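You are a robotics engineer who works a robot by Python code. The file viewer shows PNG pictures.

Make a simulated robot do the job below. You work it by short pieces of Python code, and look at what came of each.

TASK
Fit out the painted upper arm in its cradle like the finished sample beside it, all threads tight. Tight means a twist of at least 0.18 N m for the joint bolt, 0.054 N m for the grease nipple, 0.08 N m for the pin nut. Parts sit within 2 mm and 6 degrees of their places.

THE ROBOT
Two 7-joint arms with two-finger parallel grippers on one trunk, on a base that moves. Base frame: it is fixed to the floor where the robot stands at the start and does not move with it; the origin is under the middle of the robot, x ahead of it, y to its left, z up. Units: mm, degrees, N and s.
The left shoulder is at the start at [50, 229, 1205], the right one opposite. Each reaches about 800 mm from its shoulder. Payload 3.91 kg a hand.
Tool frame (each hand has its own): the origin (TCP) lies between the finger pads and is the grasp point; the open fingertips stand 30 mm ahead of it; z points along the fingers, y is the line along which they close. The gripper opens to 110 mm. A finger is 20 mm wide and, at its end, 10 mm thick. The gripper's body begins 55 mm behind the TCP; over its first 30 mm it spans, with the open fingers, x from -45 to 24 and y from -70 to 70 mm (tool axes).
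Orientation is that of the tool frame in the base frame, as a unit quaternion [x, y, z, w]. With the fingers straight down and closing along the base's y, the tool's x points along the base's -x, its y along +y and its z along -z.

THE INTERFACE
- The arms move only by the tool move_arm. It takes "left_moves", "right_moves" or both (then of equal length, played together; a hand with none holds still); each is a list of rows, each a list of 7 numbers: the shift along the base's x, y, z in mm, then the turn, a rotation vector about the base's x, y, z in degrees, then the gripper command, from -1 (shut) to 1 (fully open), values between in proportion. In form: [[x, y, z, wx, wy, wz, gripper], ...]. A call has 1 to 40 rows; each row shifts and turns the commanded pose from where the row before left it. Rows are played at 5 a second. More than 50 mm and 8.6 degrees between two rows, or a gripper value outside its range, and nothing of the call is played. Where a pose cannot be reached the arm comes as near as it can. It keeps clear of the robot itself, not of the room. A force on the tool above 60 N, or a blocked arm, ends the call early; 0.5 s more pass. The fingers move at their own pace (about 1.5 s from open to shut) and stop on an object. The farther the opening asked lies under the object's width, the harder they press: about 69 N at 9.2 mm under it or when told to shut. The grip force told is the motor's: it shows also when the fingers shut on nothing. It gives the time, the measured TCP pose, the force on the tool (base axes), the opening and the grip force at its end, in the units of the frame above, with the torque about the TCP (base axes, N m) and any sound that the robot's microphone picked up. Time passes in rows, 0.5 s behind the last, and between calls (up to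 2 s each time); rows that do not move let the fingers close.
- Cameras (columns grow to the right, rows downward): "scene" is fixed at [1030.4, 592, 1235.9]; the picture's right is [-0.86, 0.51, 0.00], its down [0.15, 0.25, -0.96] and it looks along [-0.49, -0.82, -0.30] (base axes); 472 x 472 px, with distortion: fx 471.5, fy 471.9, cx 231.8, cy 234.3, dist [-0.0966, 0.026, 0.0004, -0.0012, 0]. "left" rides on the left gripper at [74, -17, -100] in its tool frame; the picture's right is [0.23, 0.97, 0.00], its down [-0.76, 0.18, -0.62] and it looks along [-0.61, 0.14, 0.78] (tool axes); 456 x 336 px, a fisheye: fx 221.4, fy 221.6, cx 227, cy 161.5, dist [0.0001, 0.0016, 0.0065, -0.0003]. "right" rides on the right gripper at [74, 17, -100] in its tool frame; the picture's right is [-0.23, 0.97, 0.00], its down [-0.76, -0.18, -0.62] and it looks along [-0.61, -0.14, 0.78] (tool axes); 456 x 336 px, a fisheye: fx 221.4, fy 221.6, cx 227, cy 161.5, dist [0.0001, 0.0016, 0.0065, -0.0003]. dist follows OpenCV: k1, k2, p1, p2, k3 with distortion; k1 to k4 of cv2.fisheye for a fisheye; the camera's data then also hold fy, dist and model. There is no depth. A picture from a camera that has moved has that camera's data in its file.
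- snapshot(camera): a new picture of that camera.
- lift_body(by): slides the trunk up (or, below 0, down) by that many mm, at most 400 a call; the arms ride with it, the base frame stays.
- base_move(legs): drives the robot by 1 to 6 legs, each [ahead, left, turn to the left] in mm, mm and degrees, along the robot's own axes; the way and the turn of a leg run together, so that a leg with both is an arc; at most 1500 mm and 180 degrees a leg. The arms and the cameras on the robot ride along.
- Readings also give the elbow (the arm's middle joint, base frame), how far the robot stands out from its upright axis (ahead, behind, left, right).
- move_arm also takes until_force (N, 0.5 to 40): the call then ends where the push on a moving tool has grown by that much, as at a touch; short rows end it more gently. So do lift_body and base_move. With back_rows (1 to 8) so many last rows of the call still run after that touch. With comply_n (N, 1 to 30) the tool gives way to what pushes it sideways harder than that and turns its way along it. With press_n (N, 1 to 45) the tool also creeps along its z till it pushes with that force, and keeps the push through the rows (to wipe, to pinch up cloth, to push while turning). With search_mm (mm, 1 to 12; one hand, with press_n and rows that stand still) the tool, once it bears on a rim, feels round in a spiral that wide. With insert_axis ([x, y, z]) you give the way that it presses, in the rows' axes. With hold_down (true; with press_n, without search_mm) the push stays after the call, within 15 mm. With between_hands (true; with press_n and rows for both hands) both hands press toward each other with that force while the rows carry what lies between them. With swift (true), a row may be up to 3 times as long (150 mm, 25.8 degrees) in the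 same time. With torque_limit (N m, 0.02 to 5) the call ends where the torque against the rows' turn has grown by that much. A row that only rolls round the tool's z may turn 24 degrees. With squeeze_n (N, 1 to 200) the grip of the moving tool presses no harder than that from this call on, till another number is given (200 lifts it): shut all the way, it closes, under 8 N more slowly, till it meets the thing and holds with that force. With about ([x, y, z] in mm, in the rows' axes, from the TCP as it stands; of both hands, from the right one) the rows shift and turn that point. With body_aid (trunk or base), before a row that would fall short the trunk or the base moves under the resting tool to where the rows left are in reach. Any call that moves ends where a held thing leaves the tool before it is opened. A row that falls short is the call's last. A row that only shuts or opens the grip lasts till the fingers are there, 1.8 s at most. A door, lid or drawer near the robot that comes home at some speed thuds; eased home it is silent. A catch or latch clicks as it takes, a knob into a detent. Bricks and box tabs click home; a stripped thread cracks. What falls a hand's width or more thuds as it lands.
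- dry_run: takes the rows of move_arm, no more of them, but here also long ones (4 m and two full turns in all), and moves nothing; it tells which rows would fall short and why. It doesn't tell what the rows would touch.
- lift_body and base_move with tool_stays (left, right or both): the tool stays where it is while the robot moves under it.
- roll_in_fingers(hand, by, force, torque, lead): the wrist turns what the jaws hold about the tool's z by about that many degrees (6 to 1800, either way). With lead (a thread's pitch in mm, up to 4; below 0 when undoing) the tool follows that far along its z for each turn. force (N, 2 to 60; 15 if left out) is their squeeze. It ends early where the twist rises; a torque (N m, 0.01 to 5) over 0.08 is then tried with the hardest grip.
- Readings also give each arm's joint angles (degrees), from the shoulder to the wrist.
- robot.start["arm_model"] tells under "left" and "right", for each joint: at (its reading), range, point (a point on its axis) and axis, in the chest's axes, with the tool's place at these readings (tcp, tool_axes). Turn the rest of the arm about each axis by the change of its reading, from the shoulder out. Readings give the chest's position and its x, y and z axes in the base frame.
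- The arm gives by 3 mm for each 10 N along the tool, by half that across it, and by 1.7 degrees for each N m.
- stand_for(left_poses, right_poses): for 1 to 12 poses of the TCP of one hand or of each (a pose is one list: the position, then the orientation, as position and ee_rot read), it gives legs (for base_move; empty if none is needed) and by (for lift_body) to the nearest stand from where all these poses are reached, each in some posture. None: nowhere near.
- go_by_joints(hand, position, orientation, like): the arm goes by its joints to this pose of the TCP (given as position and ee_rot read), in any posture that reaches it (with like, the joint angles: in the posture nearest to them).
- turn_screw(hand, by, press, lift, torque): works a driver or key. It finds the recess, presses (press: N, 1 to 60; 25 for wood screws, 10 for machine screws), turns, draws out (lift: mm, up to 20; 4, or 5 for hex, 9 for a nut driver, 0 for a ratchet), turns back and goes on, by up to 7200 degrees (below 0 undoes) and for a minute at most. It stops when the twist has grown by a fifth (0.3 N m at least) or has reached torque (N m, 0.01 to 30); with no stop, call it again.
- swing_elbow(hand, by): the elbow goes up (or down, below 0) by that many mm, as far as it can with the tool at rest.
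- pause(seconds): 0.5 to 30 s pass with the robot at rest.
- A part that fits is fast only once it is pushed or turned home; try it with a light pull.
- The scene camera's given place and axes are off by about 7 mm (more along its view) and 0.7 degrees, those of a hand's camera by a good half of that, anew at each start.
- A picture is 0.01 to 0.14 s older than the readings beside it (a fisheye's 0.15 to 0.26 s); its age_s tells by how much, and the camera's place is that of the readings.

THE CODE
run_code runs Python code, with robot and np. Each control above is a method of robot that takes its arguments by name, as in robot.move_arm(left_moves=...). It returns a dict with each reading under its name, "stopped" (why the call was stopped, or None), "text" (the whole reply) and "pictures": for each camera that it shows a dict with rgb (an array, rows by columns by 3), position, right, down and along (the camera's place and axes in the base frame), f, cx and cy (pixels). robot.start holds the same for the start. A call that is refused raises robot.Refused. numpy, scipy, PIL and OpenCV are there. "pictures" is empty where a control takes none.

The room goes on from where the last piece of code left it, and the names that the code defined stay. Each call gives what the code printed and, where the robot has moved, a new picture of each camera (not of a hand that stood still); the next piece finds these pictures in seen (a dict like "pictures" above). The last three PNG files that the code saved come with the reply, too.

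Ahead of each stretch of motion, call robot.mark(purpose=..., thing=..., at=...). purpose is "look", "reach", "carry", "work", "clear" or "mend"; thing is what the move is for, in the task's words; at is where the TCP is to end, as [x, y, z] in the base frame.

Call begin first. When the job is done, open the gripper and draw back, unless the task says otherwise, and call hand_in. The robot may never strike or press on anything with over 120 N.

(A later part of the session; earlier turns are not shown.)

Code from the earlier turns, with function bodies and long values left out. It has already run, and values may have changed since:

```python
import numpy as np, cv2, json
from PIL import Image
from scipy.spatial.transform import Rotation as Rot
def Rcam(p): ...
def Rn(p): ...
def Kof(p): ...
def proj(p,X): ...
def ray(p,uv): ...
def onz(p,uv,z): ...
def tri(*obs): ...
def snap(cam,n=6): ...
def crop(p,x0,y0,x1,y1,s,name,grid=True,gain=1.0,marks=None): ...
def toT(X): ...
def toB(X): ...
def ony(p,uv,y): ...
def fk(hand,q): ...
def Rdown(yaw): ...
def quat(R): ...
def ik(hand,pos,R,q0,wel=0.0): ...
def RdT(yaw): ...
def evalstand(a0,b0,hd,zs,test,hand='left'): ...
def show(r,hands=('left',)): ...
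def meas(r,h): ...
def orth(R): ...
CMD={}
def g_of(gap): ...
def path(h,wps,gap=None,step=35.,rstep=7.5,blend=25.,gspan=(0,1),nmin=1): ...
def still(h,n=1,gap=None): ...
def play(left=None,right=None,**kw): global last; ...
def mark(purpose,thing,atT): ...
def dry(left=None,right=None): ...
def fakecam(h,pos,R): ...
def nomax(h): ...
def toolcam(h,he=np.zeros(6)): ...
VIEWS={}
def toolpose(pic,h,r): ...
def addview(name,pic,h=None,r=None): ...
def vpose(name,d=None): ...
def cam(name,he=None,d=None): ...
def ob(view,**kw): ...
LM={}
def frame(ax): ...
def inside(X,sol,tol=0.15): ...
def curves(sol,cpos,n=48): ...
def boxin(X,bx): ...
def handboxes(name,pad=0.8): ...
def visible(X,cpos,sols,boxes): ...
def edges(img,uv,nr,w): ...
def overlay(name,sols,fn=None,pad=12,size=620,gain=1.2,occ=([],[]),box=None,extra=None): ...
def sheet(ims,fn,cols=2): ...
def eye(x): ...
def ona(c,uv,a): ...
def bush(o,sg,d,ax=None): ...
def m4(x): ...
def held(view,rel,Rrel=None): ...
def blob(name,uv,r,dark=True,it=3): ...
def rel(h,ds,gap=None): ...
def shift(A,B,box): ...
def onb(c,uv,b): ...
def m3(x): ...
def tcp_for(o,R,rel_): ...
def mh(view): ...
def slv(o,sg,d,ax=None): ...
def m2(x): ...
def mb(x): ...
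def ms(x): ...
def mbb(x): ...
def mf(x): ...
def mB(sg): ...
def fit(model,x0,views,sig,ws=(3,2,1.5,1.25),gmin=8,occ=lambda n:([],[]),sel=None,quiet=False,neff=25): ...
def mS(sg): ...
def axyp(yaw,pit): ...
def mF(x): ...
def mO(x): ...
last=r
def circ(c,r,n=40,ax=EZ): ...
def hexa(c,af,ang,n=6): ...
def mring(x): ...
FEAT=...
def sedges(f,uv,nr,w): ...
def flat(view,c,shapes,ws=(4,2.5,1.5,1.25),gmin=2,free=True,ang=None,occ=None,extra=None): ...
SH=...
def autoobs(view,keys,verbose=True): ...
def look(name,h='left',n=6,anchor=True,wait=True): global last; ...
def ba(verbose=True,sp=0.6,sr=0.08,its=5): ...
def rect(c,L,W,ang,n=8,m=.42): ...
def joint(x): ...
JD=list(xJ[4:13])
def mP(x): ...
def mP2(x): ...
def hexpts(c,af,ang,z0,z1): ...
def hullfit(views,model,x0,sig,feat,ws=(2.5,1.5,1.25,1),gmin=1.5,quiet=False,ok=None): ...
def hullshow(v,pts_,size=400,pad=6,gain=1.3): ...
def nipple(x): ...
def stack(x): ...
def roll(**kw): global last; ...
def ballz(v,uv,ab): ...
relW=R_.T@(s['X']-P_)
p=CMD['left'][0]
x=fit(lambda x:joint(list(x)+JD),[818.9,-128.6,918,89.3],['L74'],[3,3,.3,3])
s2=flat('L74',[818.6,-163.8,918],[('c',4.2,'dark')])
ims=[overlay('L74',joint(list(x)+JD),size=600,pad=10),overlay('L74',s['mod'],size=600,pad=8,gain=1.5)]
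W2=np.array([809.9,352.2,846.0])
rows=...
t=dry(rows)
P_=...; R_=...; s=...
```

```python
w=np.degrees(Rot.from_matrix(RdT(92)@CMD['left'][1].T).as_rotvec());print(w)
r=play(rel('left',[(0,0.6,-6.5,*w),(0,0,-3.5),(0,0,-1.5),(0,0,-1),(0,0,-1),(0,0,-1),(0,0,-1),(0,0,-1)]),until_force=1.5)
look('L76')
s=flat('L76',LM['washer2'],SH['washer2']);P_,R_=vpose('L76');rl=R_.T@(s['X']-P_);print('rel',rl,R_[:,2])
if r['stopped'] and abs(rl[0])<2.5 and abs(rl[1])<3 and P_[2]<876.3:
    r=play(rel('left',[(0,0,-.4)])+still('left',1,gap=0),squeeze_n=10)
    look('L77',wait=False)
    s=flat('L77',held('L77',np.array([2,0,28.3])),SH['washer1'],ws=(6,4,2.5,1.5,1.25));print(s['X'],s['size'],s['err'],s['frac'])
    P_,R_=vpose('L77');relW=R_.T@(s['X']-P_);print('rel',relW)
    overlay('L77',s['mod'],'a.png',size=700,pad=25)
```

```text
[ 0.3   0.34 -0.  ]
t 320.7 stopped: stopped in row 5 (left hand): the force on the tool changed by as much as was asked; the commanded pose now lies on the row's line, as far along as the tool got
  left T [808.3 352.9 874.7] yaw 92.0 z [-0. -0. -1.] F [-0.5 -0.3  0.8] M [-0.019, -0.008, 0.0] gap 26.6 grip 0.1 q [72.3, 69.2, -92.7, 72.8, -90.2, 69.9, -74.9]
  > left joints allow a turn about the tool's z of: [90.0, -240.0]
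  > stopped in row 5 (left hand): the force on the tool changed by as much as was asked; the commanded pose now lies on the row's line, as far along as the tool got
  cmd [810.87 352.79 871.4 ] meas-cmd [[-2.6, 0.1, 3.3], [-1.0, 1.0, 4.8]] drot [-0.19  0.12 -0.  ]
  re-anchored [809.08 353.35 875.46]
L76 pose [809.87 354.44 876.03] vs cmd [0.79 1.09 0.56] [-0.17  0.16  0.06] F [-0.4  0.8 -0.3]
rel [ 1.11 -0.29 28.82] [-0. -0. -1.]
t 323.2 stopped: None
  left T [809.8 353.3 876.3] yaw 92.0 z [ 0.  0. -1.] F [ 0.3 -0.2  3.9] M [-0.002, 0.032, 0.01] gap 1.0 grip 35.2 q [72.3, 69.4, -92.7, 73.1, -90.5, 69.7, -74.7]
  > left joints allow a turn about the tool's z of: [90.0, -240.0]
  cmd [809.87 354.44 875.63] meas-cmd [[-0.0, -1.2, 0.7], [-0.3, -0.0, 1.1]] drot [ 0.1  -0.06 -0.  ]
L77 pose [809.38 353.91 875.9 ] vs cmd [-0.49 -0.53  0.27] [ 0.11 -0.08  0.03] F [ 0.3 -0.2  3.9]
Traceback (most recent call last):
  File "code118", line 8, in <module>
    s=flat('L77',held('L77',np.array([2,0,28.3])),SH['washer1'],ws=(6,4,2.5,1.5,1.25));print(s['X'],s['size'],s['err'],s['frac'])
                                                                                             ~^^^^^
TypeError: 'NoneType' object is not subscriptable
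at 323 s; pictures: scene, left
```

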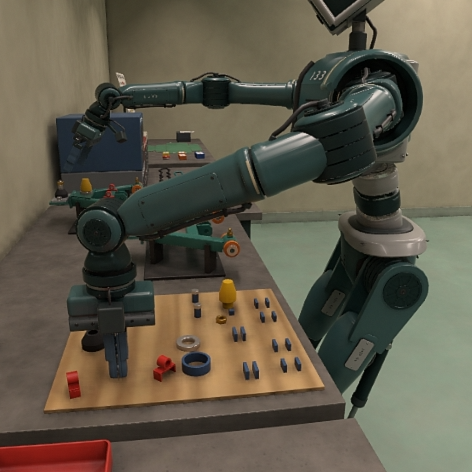

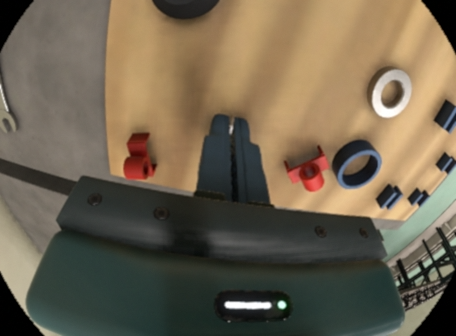

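```python
crop(VIEWS['L77']['pic'],195,95,275,175,10,'a.png',gain=1.6)
crop(VIEWS['L76']['pic'],195,95,275,175,10,'b.png',gain=1.3)
p=snap('scene',8);addview('S77',p)
crop(p,90,340,150,400,12,'c.png',gain=1.3)
print(last['text'])
```

```text
time_s: 323.2
left_position: [883.3, 21.1, 876.3]
left_ee_rot: [-0.572, 0.82, 0.0, 0.001]
left_wrist_force: [0.2, -0.3, 3.9]
left_ft_torque: [0.01, 0.03, 0.01]
left_finger_gap: 1.0
left_finger_force: 35.2
left_joint angles: [72.3, 69.4, -92.7, 73.1, -90.5, 69.7, -74.7]
left_elbow: [642.5, 166.6, 1169.9]
right_position: [744.5, -727.5, 1046.6]
right_ee_rot: [0.251, 0.933, -0.068, 0.249]
right_wrist_force: [0.0, 1.1, 0.8]
right_ft_torque: [0.01, 0.0, 0.01]
right_finger_gap: 110.1
right_finger_force: 0.1
right_joint angles: [92.1, 17.9, -95.5, 42.9, -98.3, 60.9, -153.0]
right_elbow: [365.5, -623.5, 1219.3]
left joints allow a turn about the tool's z of: [90.0, -240.0]
trunk travel left (down, up): [-430.0, 73.0]
robot x, y, heading: [223.8, -180.0, -31.3]
stands out: [752.0, 295.0, 568.0, 368.0]
chest position: [228.5, -178.6, 1210.2]
chest axes: [[0.853, -0.522, 0.0002], [0.522, 0.853, 0.0002], [-0.0003, -0.0001, 1.0]]
at 323 s; pictures: a.png, b.png, c.png
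```

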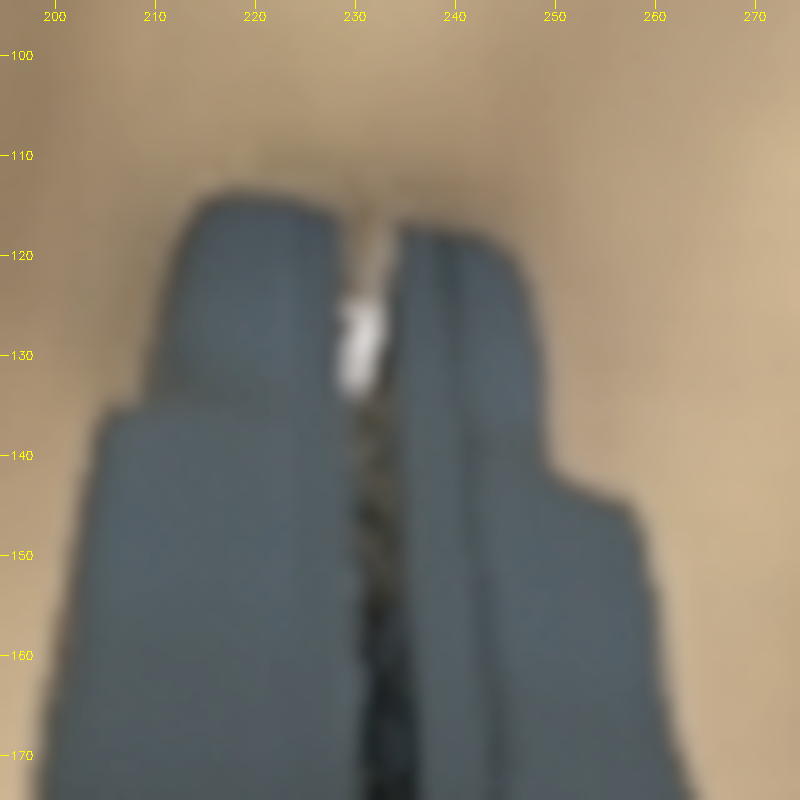

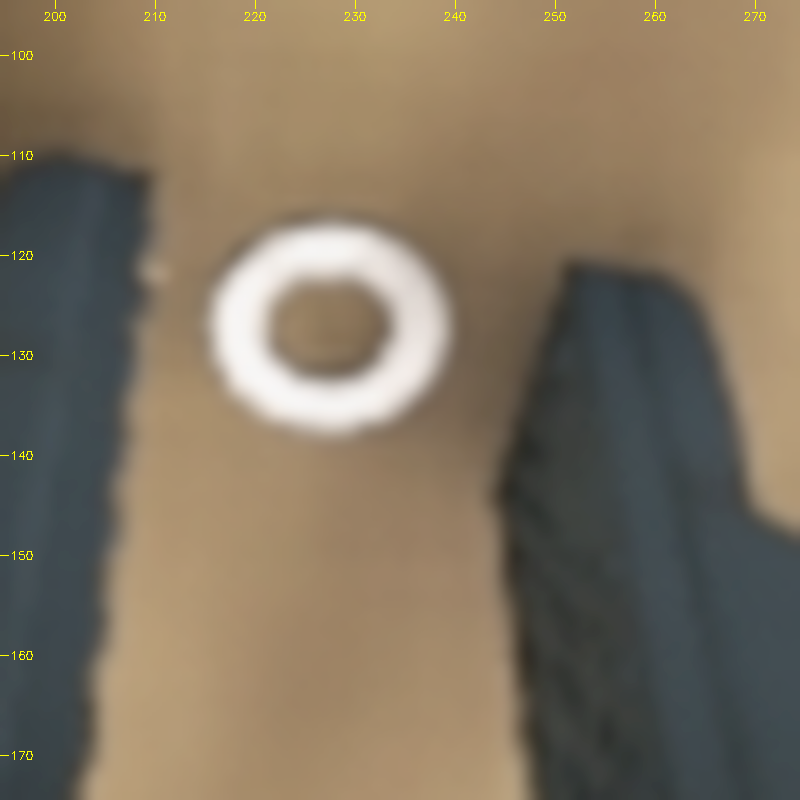

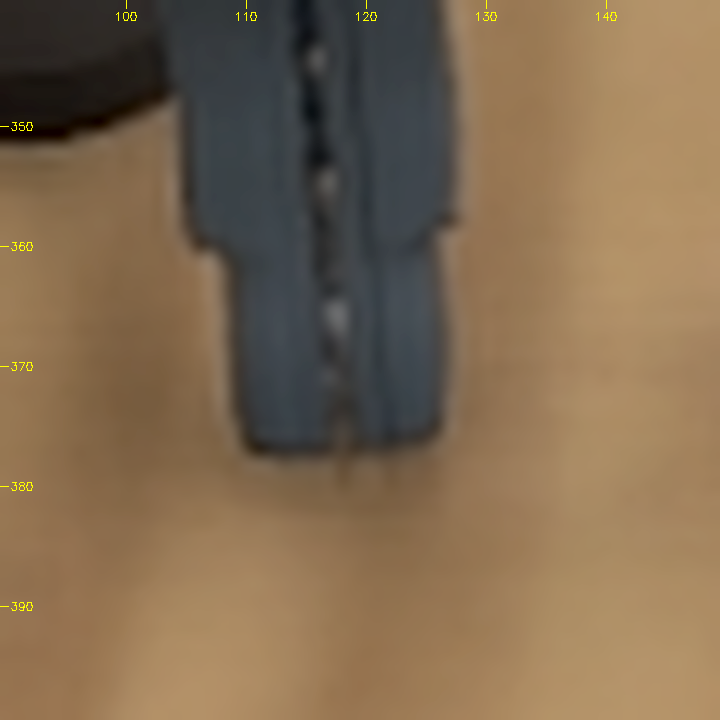

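```python
p=CMD['left'][0]
mark('mend','second washer that stood up on edge between the pads',p+[0,0,3])
r=play(still('left',1,gap=40)+rel('left',[(0,0,3)],gap=40))
look('L78')
crop(VIEWS['L78']['pic'],180,80,290,175,8,'a.png',gain=1.3)
```

```text
t 324.5 stopped: None
  left T [809.8 353.8 876.8] yaw 92.0 z [ 0.  0. -1.] F [-0.   0.1 -0.4] M [-0.015, -0.017, 0.0] gap 40.2 grip 0.0 q [72.5, 69.4, -92.6, 73.2, -90.6, 70.0, -74.7]
  > left joints allow a turn about the tool's z of: [90.0, -240.0]
  cmd [809.38 353.91 878.9 ] meas-cmd [[0.5, -0.1, -2.1], [1.0, 0.2, -0.7]] drot [ 0.1  -0.06 -0.  ]
L78 pose [809.82 354.15 877.53] vs cmd [ 0.44  0.23 -1.38] [ 0.09 -0.07  0.01] F [-0.5 -0.1  0.3]
at 325 s; pictures: scene, left, a.png
```

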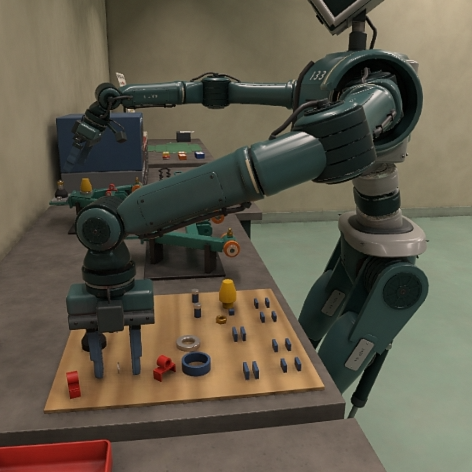

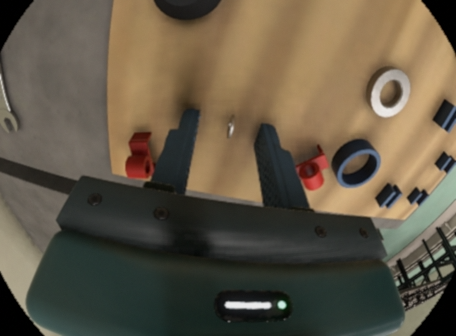

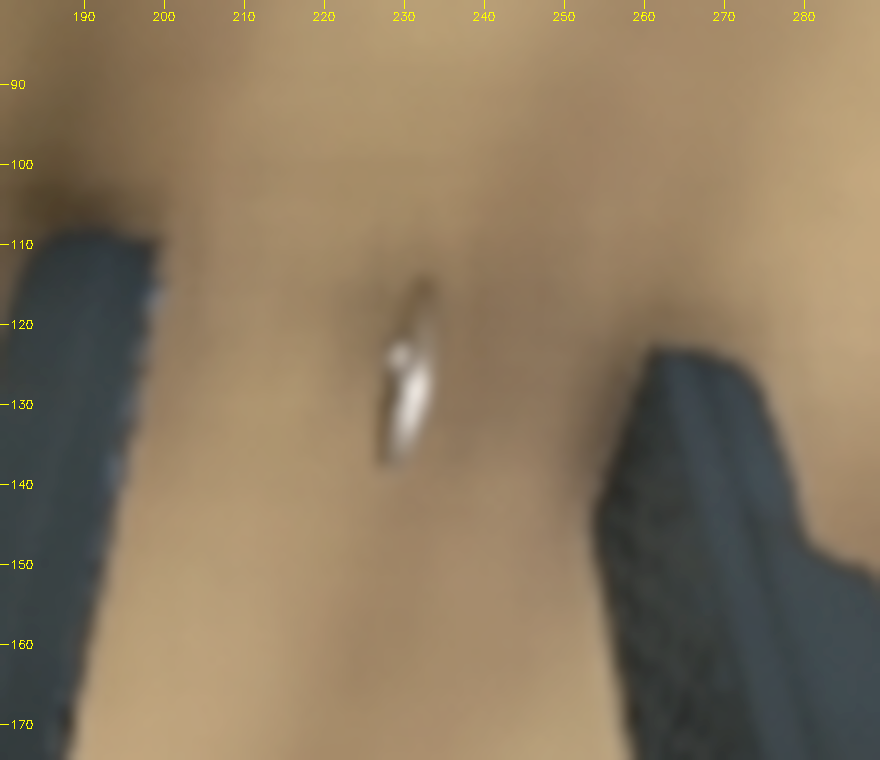

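```python
p=CMD['left'][0]
mark('mend','lay the second washer flat again',p+[-14.5,0,10])
rows=rel('left',[(-4,0,6)],gap=31)+rel('left',[(-3.5,0,4)],gap=21)+rel('left',[(-2.5,0,0),(-2,0,0),(-1.5,0,0),(-1.5,0,0)],gap=21)
r=play(rows)
look('L79')
crop(VIEWS['L79']['pic'],180,80,290,175,8,'a.png',gain=1.3)
s=flat('L79',[800.5,353,847.2],SH['washer1'],ws=(6,4,2.5,1.5,1.25))
if s: 
    print(s['X'],s['size'],s['err'],s['frac']);P_,R_=vpose('L79');print('rel',R_.T@(s['X']-P_))
```

```text
t 326.5 stopped: None
  left T [795.  353.8 888. ] yaw 92.2 z [-0.    0.01 -1.  ] F [ 0.7 -0.6  0.9] M [-0.015, -0.017, -0.03] gap 21.1 grip 0.2 q [73.1, 72.6, -92.3, 78.0, -91.4, 71.2, -72.9]
  > left joints allow a turn about the tool's z of: [100.0, -240.0]
  cmd [794.82 354.15 887.53] meas-cmd [[0.2, -0.3, 0.5], [0.9, 0.9, 1.0]] drot [0.38 0.16 0.16]
L79 pose [795.2  354.69 888.53] vs cmd [0.37 0.55 1.  ] [0.28 0.28 0.12] F [-0.5  0.8  0.6]
[800.41 348.4  847.2 ] [np.float64(7.96), np.float64(4.27)] 0.06601010649959232 0.9375
rel [ 6.69 -5.18 41.27]
at 327 s; pictures: scene, left, a.png
```

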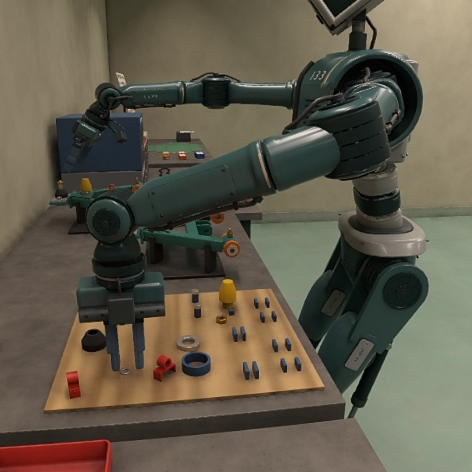

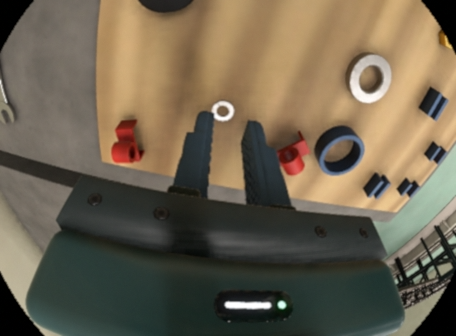

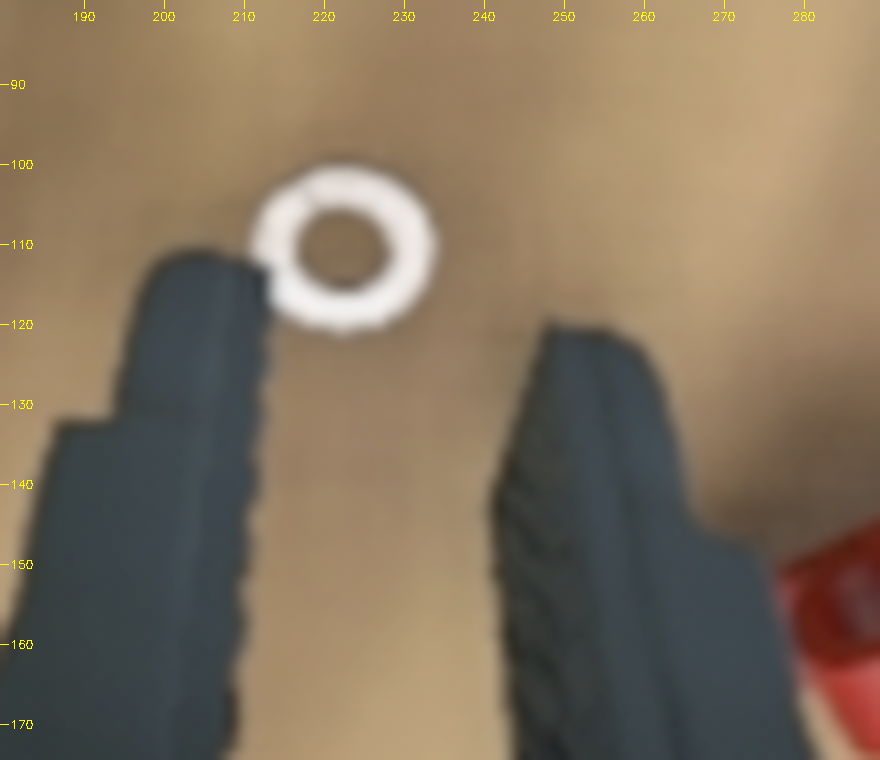

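```python
tp=tcp_for(s['X'],RdT(92),np.array([3.5,0,28.5]));d=tp-CMD['left'][0];print(tp,d)
w=np.degrees(Rot.from_matrix(RdT(92)@CMD['left'][1].T).as_rotvec());print(w)
mark('mend','grip the second washer anew by its rim',tp)
r=play(rel('left',[(d[0],d[1],-4,*w),(0,0,-4.5),(0,0,-2),(0,0,-1.2),(0,0,-1),(0,0,-1),(0,0,-1),(0,0,-1),(0,0,-1)],gap=25),until_force=2)
look('L80')
s=flat('L80',s['X'],SH['washer2']);P_,R_=vpose('L80');rl=R_.T@(s['X']-P_);print('rel',rl,R_[:,2]*57.3)
crop(VIEWS['L80']['pic'],180,80,290,175,8,'a.png',gain=1.3)
```

```text
[800.29 351.9  875.7 ] [  5.09  -2.8  -12.83]
[-0.28 -0.28 -0.12]
t 329.1 stopped: stopped in row 7 (left hand): the force on the tool changed by as much as was asked; the commanded pose now lies on the row's line, as far along as the tool got
  left T [800.  351.3 876.2] yaw 92.1 z [ 0.   -0.01 -1.  ] F [ 0.2 -1.2 -0.1] M [-0.013, 0.005, -0.05] gap 25.3 grip 0.1 q [71.7, 71.0, -92.3, 75.9, -90.8, 69.3, -73.5]
  > left joints allow a turn about the tool's z of: [90.0, -240.0]
  > stopped in row 7 (left hand): the force on the tool changed by as much as was asked; the commanded pose now lies on the row's line, as far along as the tool got
  cmd [800.29 351.9  871.83] meas-cmd [[-0.3, -0.6, 4.4], [0.9, -0.2, 4.8]] drot [-0.32 -0.07  0.09]
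  re-anchored [800.56 351.52 876.39]
L80 pose [800.52 351.41 876.17] vs cmd [-0.04 -0.12 -0.22] [-0.32 -0.18  0.06] F [-1.   0.4 -0.4]
rel [ 2.57  0.69 28.99] [  0.18  -0.32 -57.3 ]
at 330 s; pictures: scene, left, a.png
```

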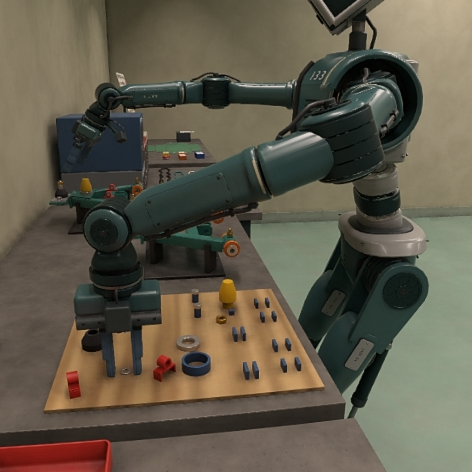

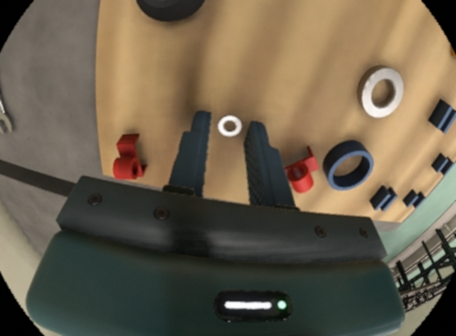

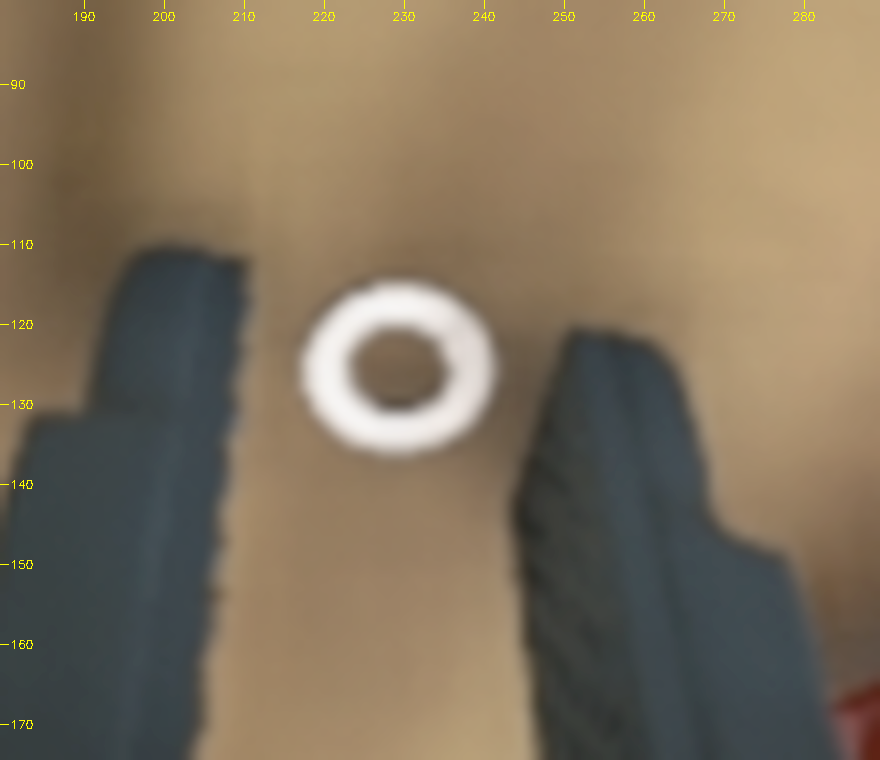

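```python
r=play(still('left',4)+still('left',1,gap=0),press_n=2,squeeze_n=5)
print(r['text'][-400:])
look('L81',wait=False)
crop(VIEWS['L81']['pic'],190,95,270,175,10,'a.png',gain=1.2)
s=flat('L81',held('L81',np.array([4,0,28.3])),SH['washer1'],ws=(6,4,2.5,1.5,1.25))
if s:
    print(s['X'],s['size'],s['err'],s['frac']);P_,R_=vpose('L81');relW=R_.T@(s['X']-P_);print('rel',relW)
```

```text
t 331.6 stopped: None
  left T [799.6 351.1 876.1] yaw 92.2 z [-0. -0. -1.] F [0.3 0.  3.7] M [0.033, 0.024, 0.01] gap 14.5 grip 8.8 q [71.7, 70.9, -92.3, 75.9, -91.0, 69.5, -73.2]
  > left joints allow a turn about the tool's z of: [90.0, -240.0]
  cmd [800.52 351.41 876.17] meas-cmd [[-0.9, -0.3, -0.1], [0.3, 0.0, 0.4]] drot [0.22 0.24 0.09]
  re-anchored [800.25 351.25 876.36]
, 17.9, -95.5, 42.9, -98.3, 60.9, -153.0]
right_elbow: [365.5, -623.5, 1219.3]
left joints allow a turn about the tool's z of: [90.0, -240.0]
trunk travel left (down, up): [-430.0, 73.0]
robot x, y, heading: [223.8, -180.0, -31.3]
stands out: [752.0, 295.0, 571.0, 368.0]
chest position: [228.5, -178.6, 1210.2]
chest axes: [[0.8529, -0.522, 0.0002], [0.522, 0.8529, 0.0002], [-0.0002, -0.0001, 1.0]]
L81 pose [800.72 351.41 876.03] vs cmd [ 0.47  0.17 -0.33] [0.22 0.16 0.11] F [0.3 0.  3.7]
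[800.79 348.53 847.74] [np.float64(7.94), np.float64(4.21)] 0.06696662448430891 0.7875
rel [ 2.83  0.04 28.3 ]
at 332 s; pictures: scene, left, a.png
```

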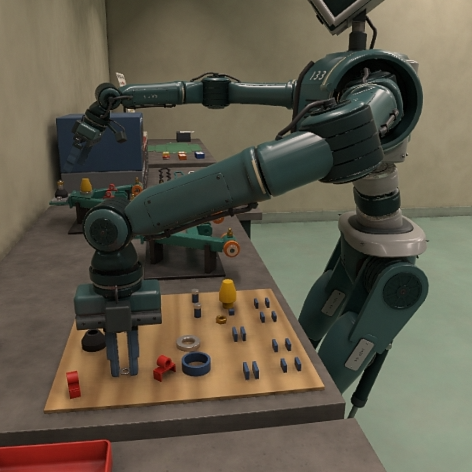

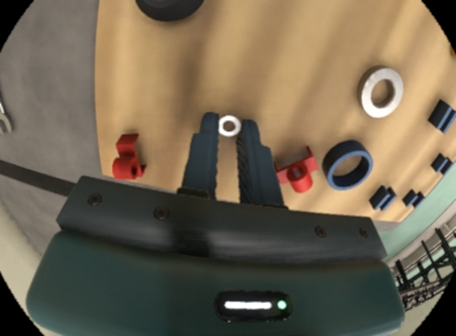

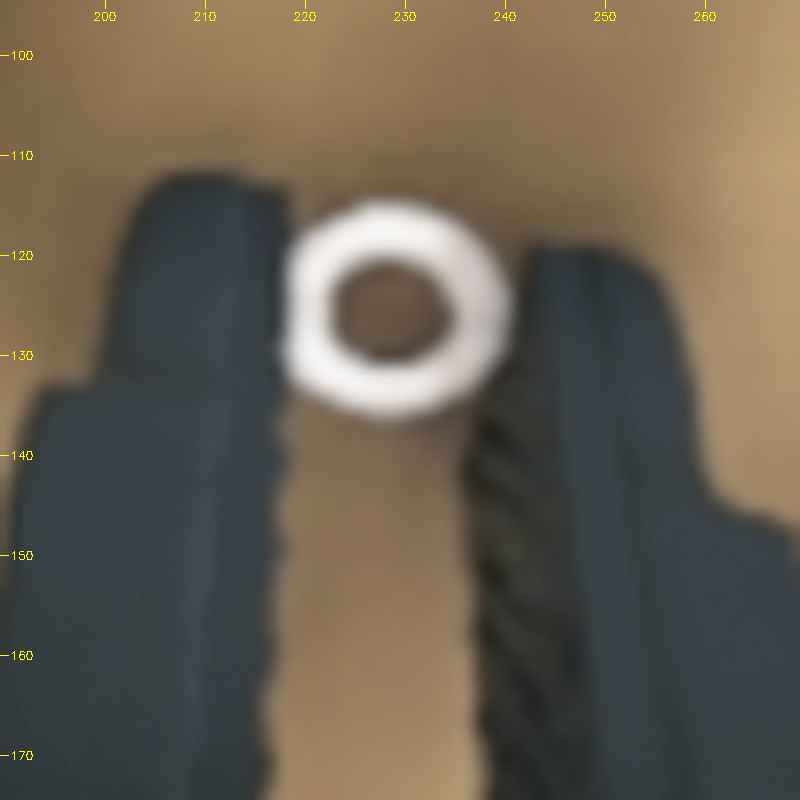

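```python
TW=np.array([818.5,-163.3,918.1+1.6]);R=RdT(90)
tp=tcp_for(TW,R,relW);print(tp)
mark('carry','second washer to the right hole of the ball joint plate',tp)
r=play(rel('left',[(0,0,3),(0,0,7),(0,-2,11)]))
look('L82')
s=flat('L82',held('L82',relW),SH['washer1']);P_,R_=vpose('L82');rl=R_.T@(s['X']-P_);print('rel',rl,s['size'],s['err'])
if np.linalg.norm(rl-relW)<.5 and abs(last['left_finger_gap']-14.5)<.6:
    rows=path('left',[((803,270,960),None),((817,-70,1020),R),((tp[0],tp[1],1020),R),((tp[0],tp[1],tp[2]+14),R)],step=32,blend=22)
    t=dry(rows)
    if 'every row' in t:
        play(rows)
        look('L83')
        s=flat('L83',held('L83',relW),SH['washer1']);P_,R_=vpose('L83');print('rel',R_.T@(s['X']-P_),s['size'],s['err'],s['frac'],s['X'])
        x=fit(lambda x:joint(list(x)+JD),[818.9,-128.6,918,89.3],['L83'],[3,3,.3,3])
        overlay('L83',joint(list(x)+JD),'a.png',size=900,box=(170,60,130))
```

```text
[ 818.54 -160.47  948.  ]
t 332.6 stopped: None
  left T [798.8 350.9 896.8] yaw 92.2 z [-0. -0. -1.] F [ 0.  -0.1  0.7] M [-0.009, -0.004, 0.01] gap 14.6 grip 8.5 q [73.6, 72.3, -91.3, 78.0, -91.3, 72.3, -72.7]
  > left joints allow a turn about the tool's z of: [100.0, -240.0]
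  cmd [800.72 349.41 897.03] meas-cmd [[-1.9, 1.5, -0.2], [-0.4, 1.3, -0.3]] drot [ 0.    0.08 -0.02]
L82 pose [800.09 350.86 896.47] vs cmd [-0.63  1.44 -0.56] [-0.01  0.01 -0.03] F [ 0.  -0.1  0.9]
rel [ 2.85  0.04 28.3 ] [np.float64(7.89), np.float64(4.26)] 0.09163597474347707
20 rows; every row is in reach
t 337.5 stopped: None
  left T [ 819.7 -159.9  962.3] yaw 89.8 z [-0. -0. -1.] F [ 0.3 -0.6 -0.2] M [0.002, 0.022, 0.01] gap 14.6 grip 9.1 q [82.6, 6.0, -88.9, 60.6, -96.5, 86.6, -26.3]
  > left joints allow a turn about the tool's z of: [140.0, -200.0]
  cmd [ 818.54 -160.47  962.  ] meas-cmd [[1.2, 0.5, 0.3], [1.1, 0.6, -0.7]] drot [-0.1   0.06 -0.23]
L83 pose [ 819.81 -159.81  962.48] vs cmd [1.27 0.66 0.48] [-0.19  0.07 -0.26] F [0.1 0.7 0.6]
rel [ 2.84  0.04 28.3 ] [np.float64(7.94), np.float64(4.34)] 0.09671216359487171 0.8 [ 819.73 -162.74  934.19]
fit [ 818.14 -127.92  918.05   90.29] sd [0.1  0.19 0.26 0.34] n {'L83': 83} med px 0.24
at 338 s; pictures: scene, left, a.png
```

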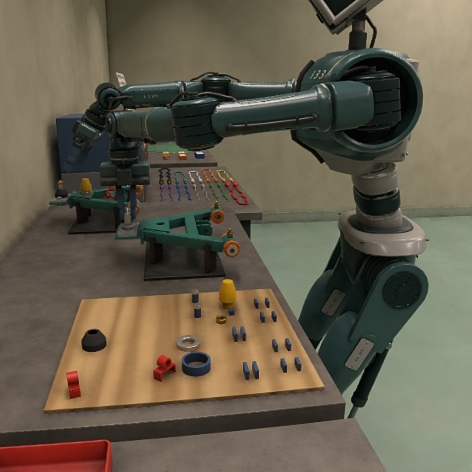

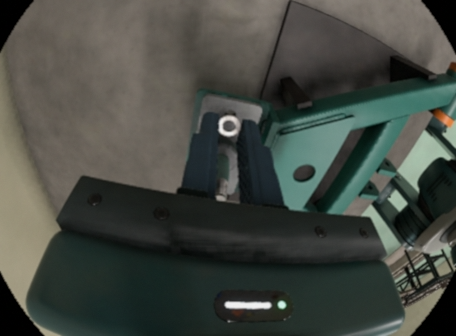

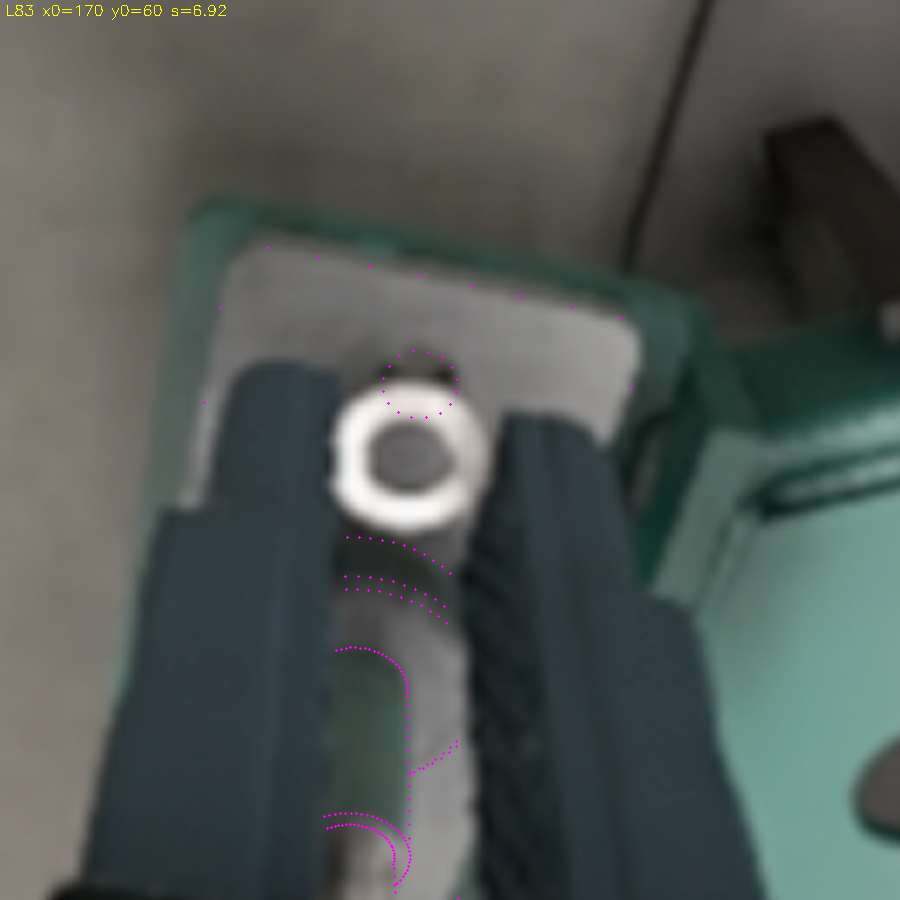

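```python
play(rel('left',[(-1.3,-.1,-7),(0,0,-3.3),(0,0,-1.2)]))
look('L84')
x=fit(lambda x:joint(list(x)+JD),x,['L84'],[3,3,.3,1])
u=np.array([np.cos(np.radians(x[3])),np.sin(np.radians(x[3])),0]);H=np.array(x[:3])-35*u
s=flat('L84',held('L84',relW),SH['washer1']);print('washer',s['X'],'hole',H)
ims=[overlay('L84',joint(list(x)+JD),size=600,box=(180,65,110)),overlay('L84',[circ(H,4.2)],size=600,box=(207,100,42),gain=2)];sheet(ims,'a.png')
```

```text
t 338.9 stopped: None
  left T [ 818.8 -162.2  950.8] yaw 89.8 z [ 0. -0. -1.] F [ 1.1  0.4 -0.5] M [-0.045, 0.003, 0.0] gap 14.6 grip 9.3 q [81.6, 5.4, -89.4, 59.8, -97.1, 85.5, -26.3]
  > left joints allow a turn about the tool's z of: [140.0, -200.0]
  cmd [ 818.51 -159.91  950.98] meas-cmd [[0.2, -2.2, -0.2], [0.5, -2.6, -0.8]] drot [ 0.04 -0.1   0.03]
L84 pose [ 818.99 -161.77  950.21] vs cmd [ 0.48 -1.86 -0.77] [ 0.07 -0.01  0.02] F [ 0.6  0.9 -0.1]
fit [ 818.57 -127.4   918.04   89.66] sd [0.1  0.21 0.28 0.26] n {'L84': 56} med px 0.18
washer [ 818.92 -164.74  921.92] hole [ 818.36 -162.4   918.04]
at 339 s; pictures: scene, left, a.png
```

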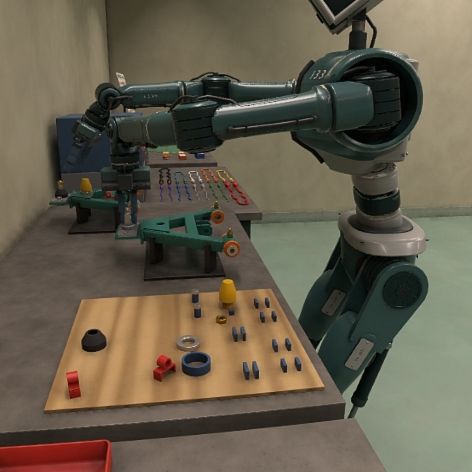

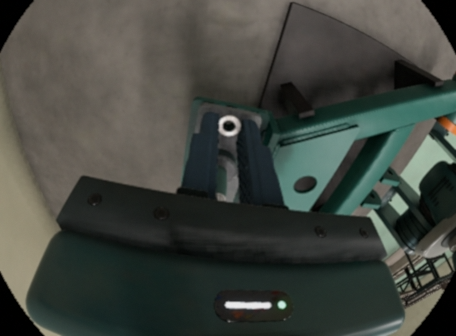

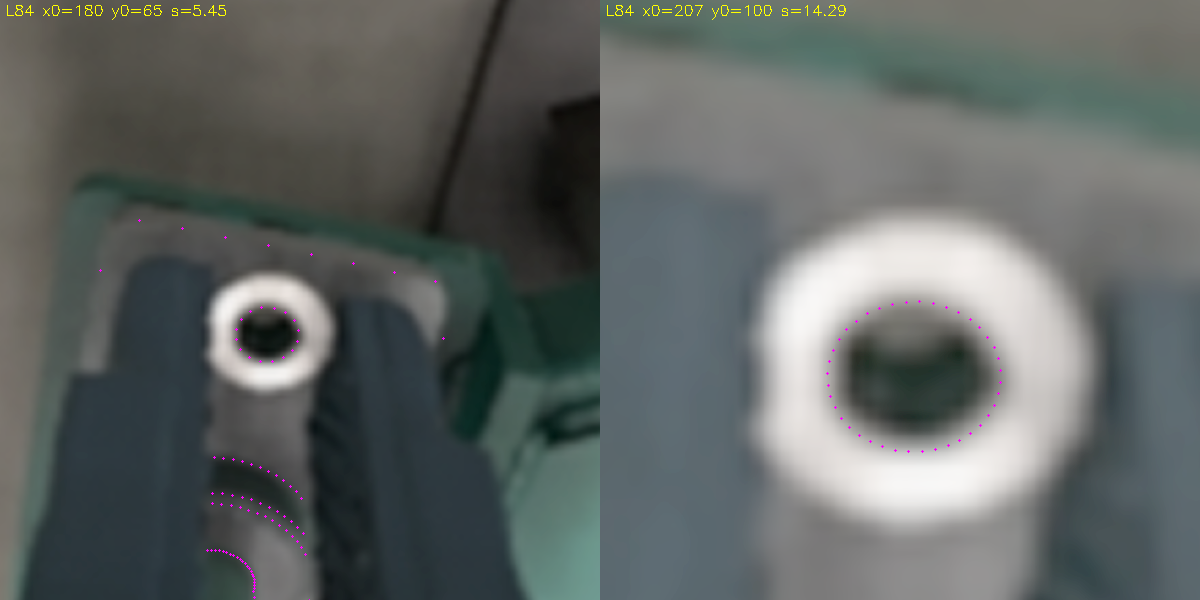

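```python
for v in ['L71','L72','L73','L74','L83','L84']:
    s=flat(v,LM['bumphole'],SH['bumphole']);C=cam(v)
    # end edge of the joint plate
    out=[]
    if v in('L83','L84'):
        im=FEAT['grey'](C['rgb'].astype(float))
        X=np.array([[a,-175.6,918.1] for a in np.linspace(806,832,14)]);uv=proj(C,X);n=proj(C,X+[0,-1,0])-uv;k=np.linalg.norm(n,axis=1);d,g=sedges(im,uv,n/k[:,None],3);out=(-175.6-d/k).round(1),g.round(0)
    print(v,s['X'].round(2) if s else None,s['size'] if s else None,out)
ims=[overlay('L83',[circ((818.5,-163.3,918.1),4.25)],size=600,box=(207,100,42),gain=2),overlay('L84',[circ((818.5,-163.3,918.1),4.25)],size=600,box=(207,100,42),gain=2)];sheet(ims,'a.png')
```

```text
L71 [ 744.56 -128.38  926.24] [np.float64(9.65)] []
L72 [ 744.62 -128.07  926.24] [np.float64(9.75)] []
L73 [ 744.18 -128.22  926.24] [np.float64(9.84)] []
L74 [ 744.14 -127.98  926.24] [np.float64(9.69)] []
L83 [ 744.44 -127.98  926.24] [np.float64(9.44)] (array([-175. , -175.1, -175.1, -175.1, -175. , -175.2, -175.2, -175.1, -175.1, -174.8, -174.9, -175.1, -175.3, -175.1]), array([11.,  9.,  9.,  8.,  9.,  8.,  9.,  7.,  8.,  6.,  4.,  4.,  4.,  5.]))
L84 [ 745.22 -127.7   926.24] [np.float64(9.46)] (array([-176.7, -177.1, -176.8, -177.8, -177.8, -177.4, -176.8, -176.9, -176.7, -177.3, -177.8, -177.3, -176.9, -176.9]), array([2., 1., 2., 0., 0., 1., 4., 4., 5., 1., 0., 1., 2., 3.]))
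at 339 s; pictures: a.png
```

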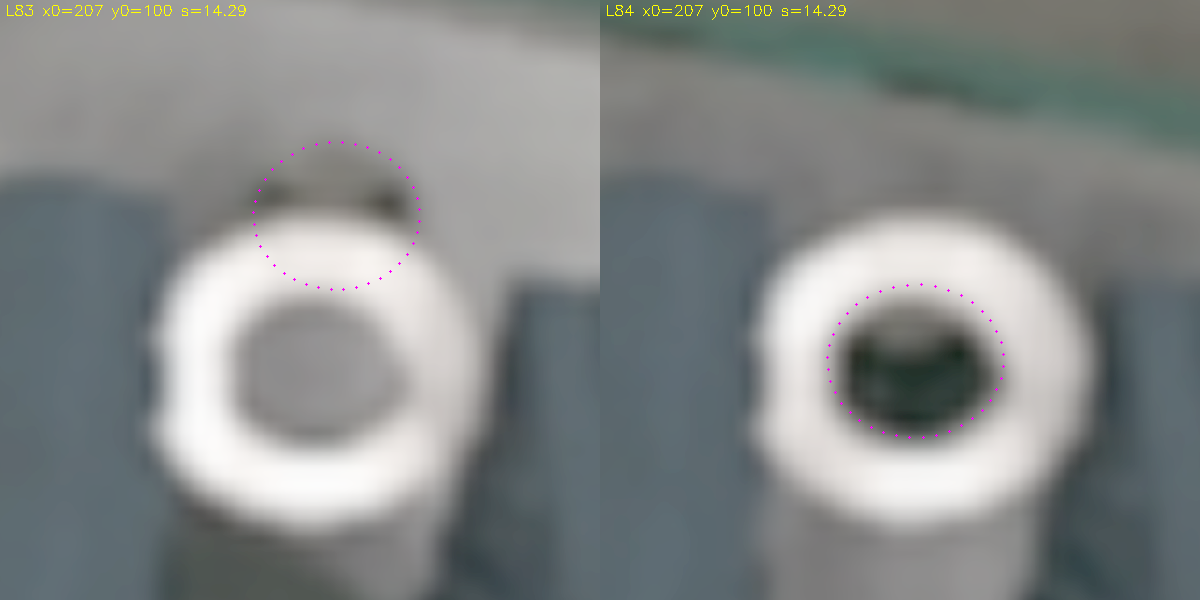

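```python
play(rel('left',[(0,2.0,-.9)]))
look('L85')
def chk(v):
    x_=fit(lambda x:joint(list(x)+JD),[818.7,-127.9,918.05,89.5],[v],[3,3,.2,.5])
    u=np.array([np.cos(np.radians(x_[3])),np.sin(np.radians(x_[3])),0]);H=np.array(x_[:3])-35*u
    s=flat(v,held(v,relW),SH['washer1']);b=flat(v,LM['bumphole'],SH['bumphole'])['X']
    print('washer',s['X'],'hole by fit',H,'by bumphole',b+[74.2,-35.1,0])
    ims=[overlay(v,joint(list(x_)+JD),size=600,box=(180,65,110)),overlay(v,[circ(H,4.2)],size=600,box=(207,100,42),gain=2)];sheet(ims,'a.png')
chk('L85')
```

```text
t 339.9 stopped: None
  left T [ 818.2 -161.8  950.4] yaw 89.8 z [-0. -0. -1.] F [-0.   0.1  0.5] M [0.022, -0.002, 0.04] gap 14.6 grip 8.3 q [81.5, 5.8, -89.4, 60.4, -97.1, 85.4, -26.2]
  > left joints allow a turn about the tool's z of: [140.0, -200.0]
  cmd [ 818.99 -159.77  949.31] meas-cmd [[-0.8, -2.0, 1.1], [-0.9, -1.4, 0.1]] drot [-0.06 -0.03  0.03]
L85 pose [ 817.82 -161.01  949.56] vs cmd [-1.17 -1.24  0.25] [0.03 0.01 0.01] F [-0.  -0.2  1.1]
fit [ 817.57 -127.49  918.     89.72] sd [0.1  0.17 0.2  0.24] n {'L85': 58} med px 0.37
washer [ 817.73 -163.96  921.27] hole by fit [ 817.4  -162.49  918.  ] by bumphole [ 818.44 -163.6   926.24]
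at 340 s; pictures: scene, a.png
```

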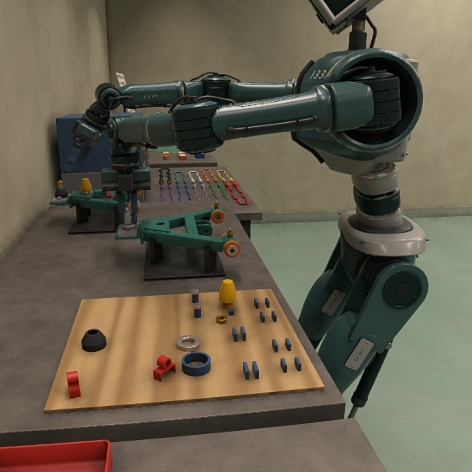

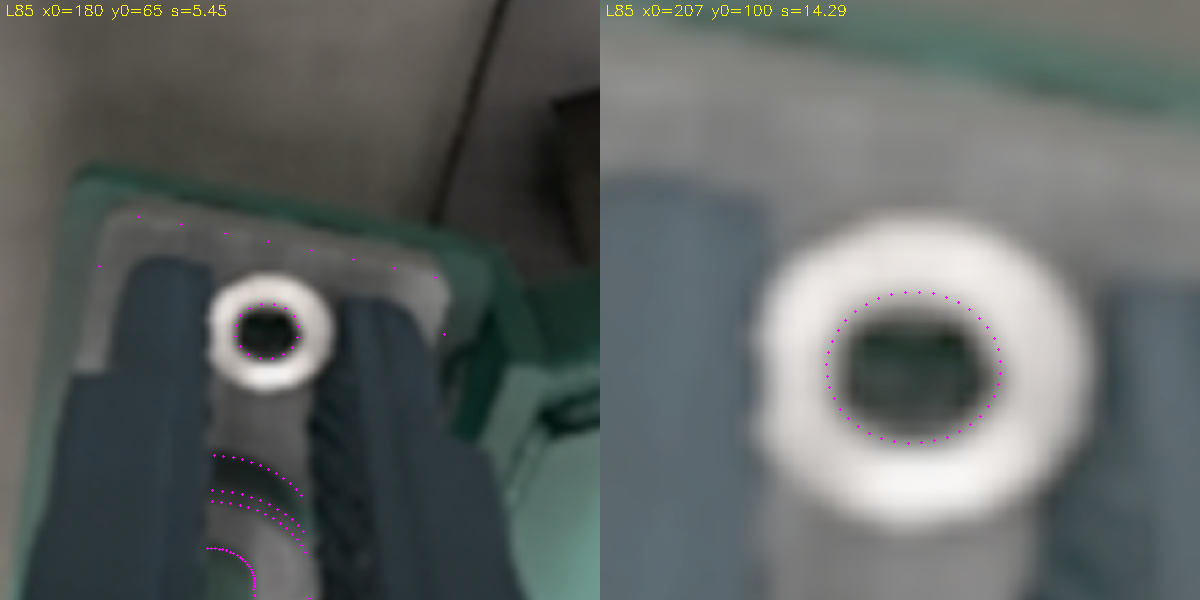

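```python
r=play(rel('left',[(0,0,-1),(0,0,-1),(0,0,-1),(0,0,-1),(0,0,-1)]),until_force=1.2)
look('L86');chk('L86')
import shutil;shutil.copy('a.png','b.png')
ims=[overlay('L73',[circ((0,0,0),4.05)],size=600,box=(207,98,42),gain=2.5),overlay('L86',[circ((0,0,0),4.05)],size=600,box=(207,101,42),gain=2.5)];sheet(ims,'a.png')
```

```text
t 342.0 stopped: stopped in row 5 (left hand): the force on the tool changed by as much as was asked; the commanded pose now lies on the row's line, as far along as the tool got
  left T [ 816.6 -159.4  947.6] yaw 89.8 z [ 0. -0. -1.] F [-0.8  0.   0.1] M [-0.004, 0.009, 0.01] gap 14.6 grip 8.4 q [81.3, 6.1, -89.6, 60.8, -97.3, 85.2, -26.0]
  > left joints allow a turn about the tool's z of: [140.0, -200.0]
  > stopped in row 5 (left hand): the force on the tool changed by as much as was asked; the commanded pose now lies on the row's line, as far along as the tool got
  cmd [ 817.82 -161.01  944.56] meas-cmd [[-1.3, 1.6, 3.0], [-0.1, 1.6, 2.3]] drot [ 0.04 -0.1   0.03]
  re-anchored [ 817.13 -159.39  947.22]
L86 pose [ 817.36 -159.13  947.51] vs cmd [0.24 0.26 0.29] [ 0.01 -0.02  0.03] F [ 0.2  0.4 -0.3]
fit [ 818.25 -126.98  917.98   88.74] sd [0.1  0.17 0.19 0.25] n {'L86': 52} med px 0.32
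washer [ 817.26 -162.06  919.22] hole by fit [ 817.48 -161.97  917.98] by bumphole [ 819.07 -162.78  926.24]
at 342 s; pictures: scene, b.png, a.png
```

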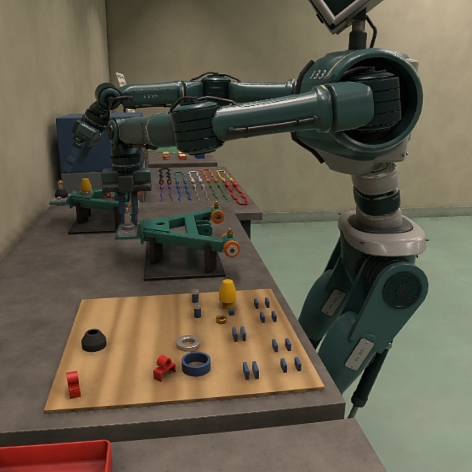

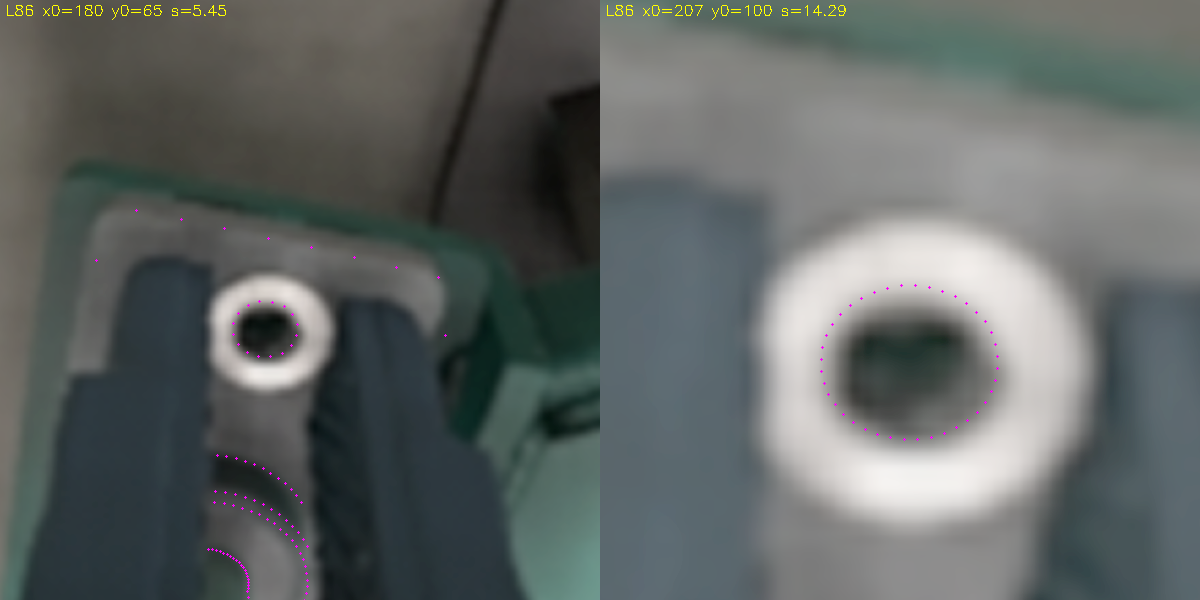

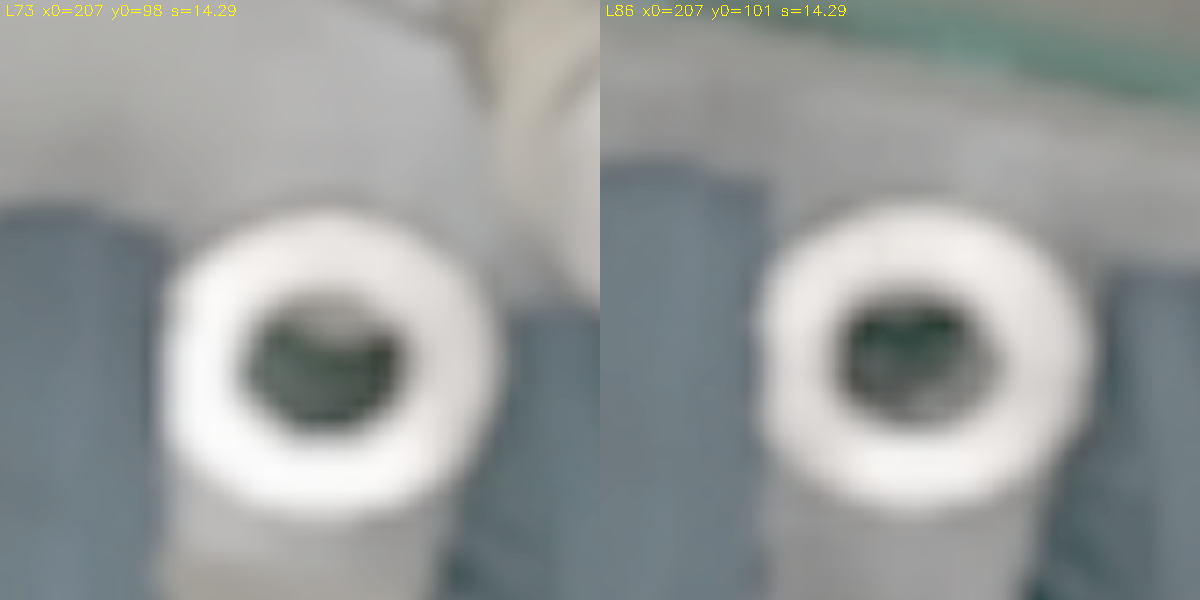

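```python
play(rel('left',[(1.5,-1.0,.6)]))
look('L87');chk('L87')
ims=[overlay('L73',[circ((0,0,0),4.05)],size=600,box=(207,98,42),gain=2.5),overlay('L87',[circ((0,0,0),4.05)],size=600,box=(207,101,42),gain=2.5)];sheet(ims,'a.png')
```

```text
t 342.9 stopped: None
  left T [ 818.6 -160.7  947.2] yaw 89.8 z [-0. -0. -1.] F [-0.2  0.8  0.7] M [0.019, 0.008, -0.03] gap 14.6 grip 8.6 q [81.3, 5.6, -89.5, 59.8, -97.2, 85.2, -26.5]
  > left joints allow a turn about the tool's z of: [140.0, -200.0]
  cmd [ 818.86 -160.13  948.11] meas-cmd [[-0.3, -0.6, -0.9], [0.5, -0.9, -1.1]] drot [ 0.1  -0.    0.03]
L87 pose [ 818.77 -160.68  947.16] vs cmd [-0.1  -0.54 -0.95] [-0.   -0.03  0.02] F [ 0.3 -0.7  0.7]
fit [ 817.99 -128.14  918.02   90.67] sd [0.1  0.16 0.19 0.23] n {'L87': 58} med px 0.20
washer [ 818.7  -163.67  918.87] hole by fit [ 818.4  -163.14  918.02] by bumphole [ 818.69 -163.48  926.24]
at 343 s; pictures: scene, a.png
```

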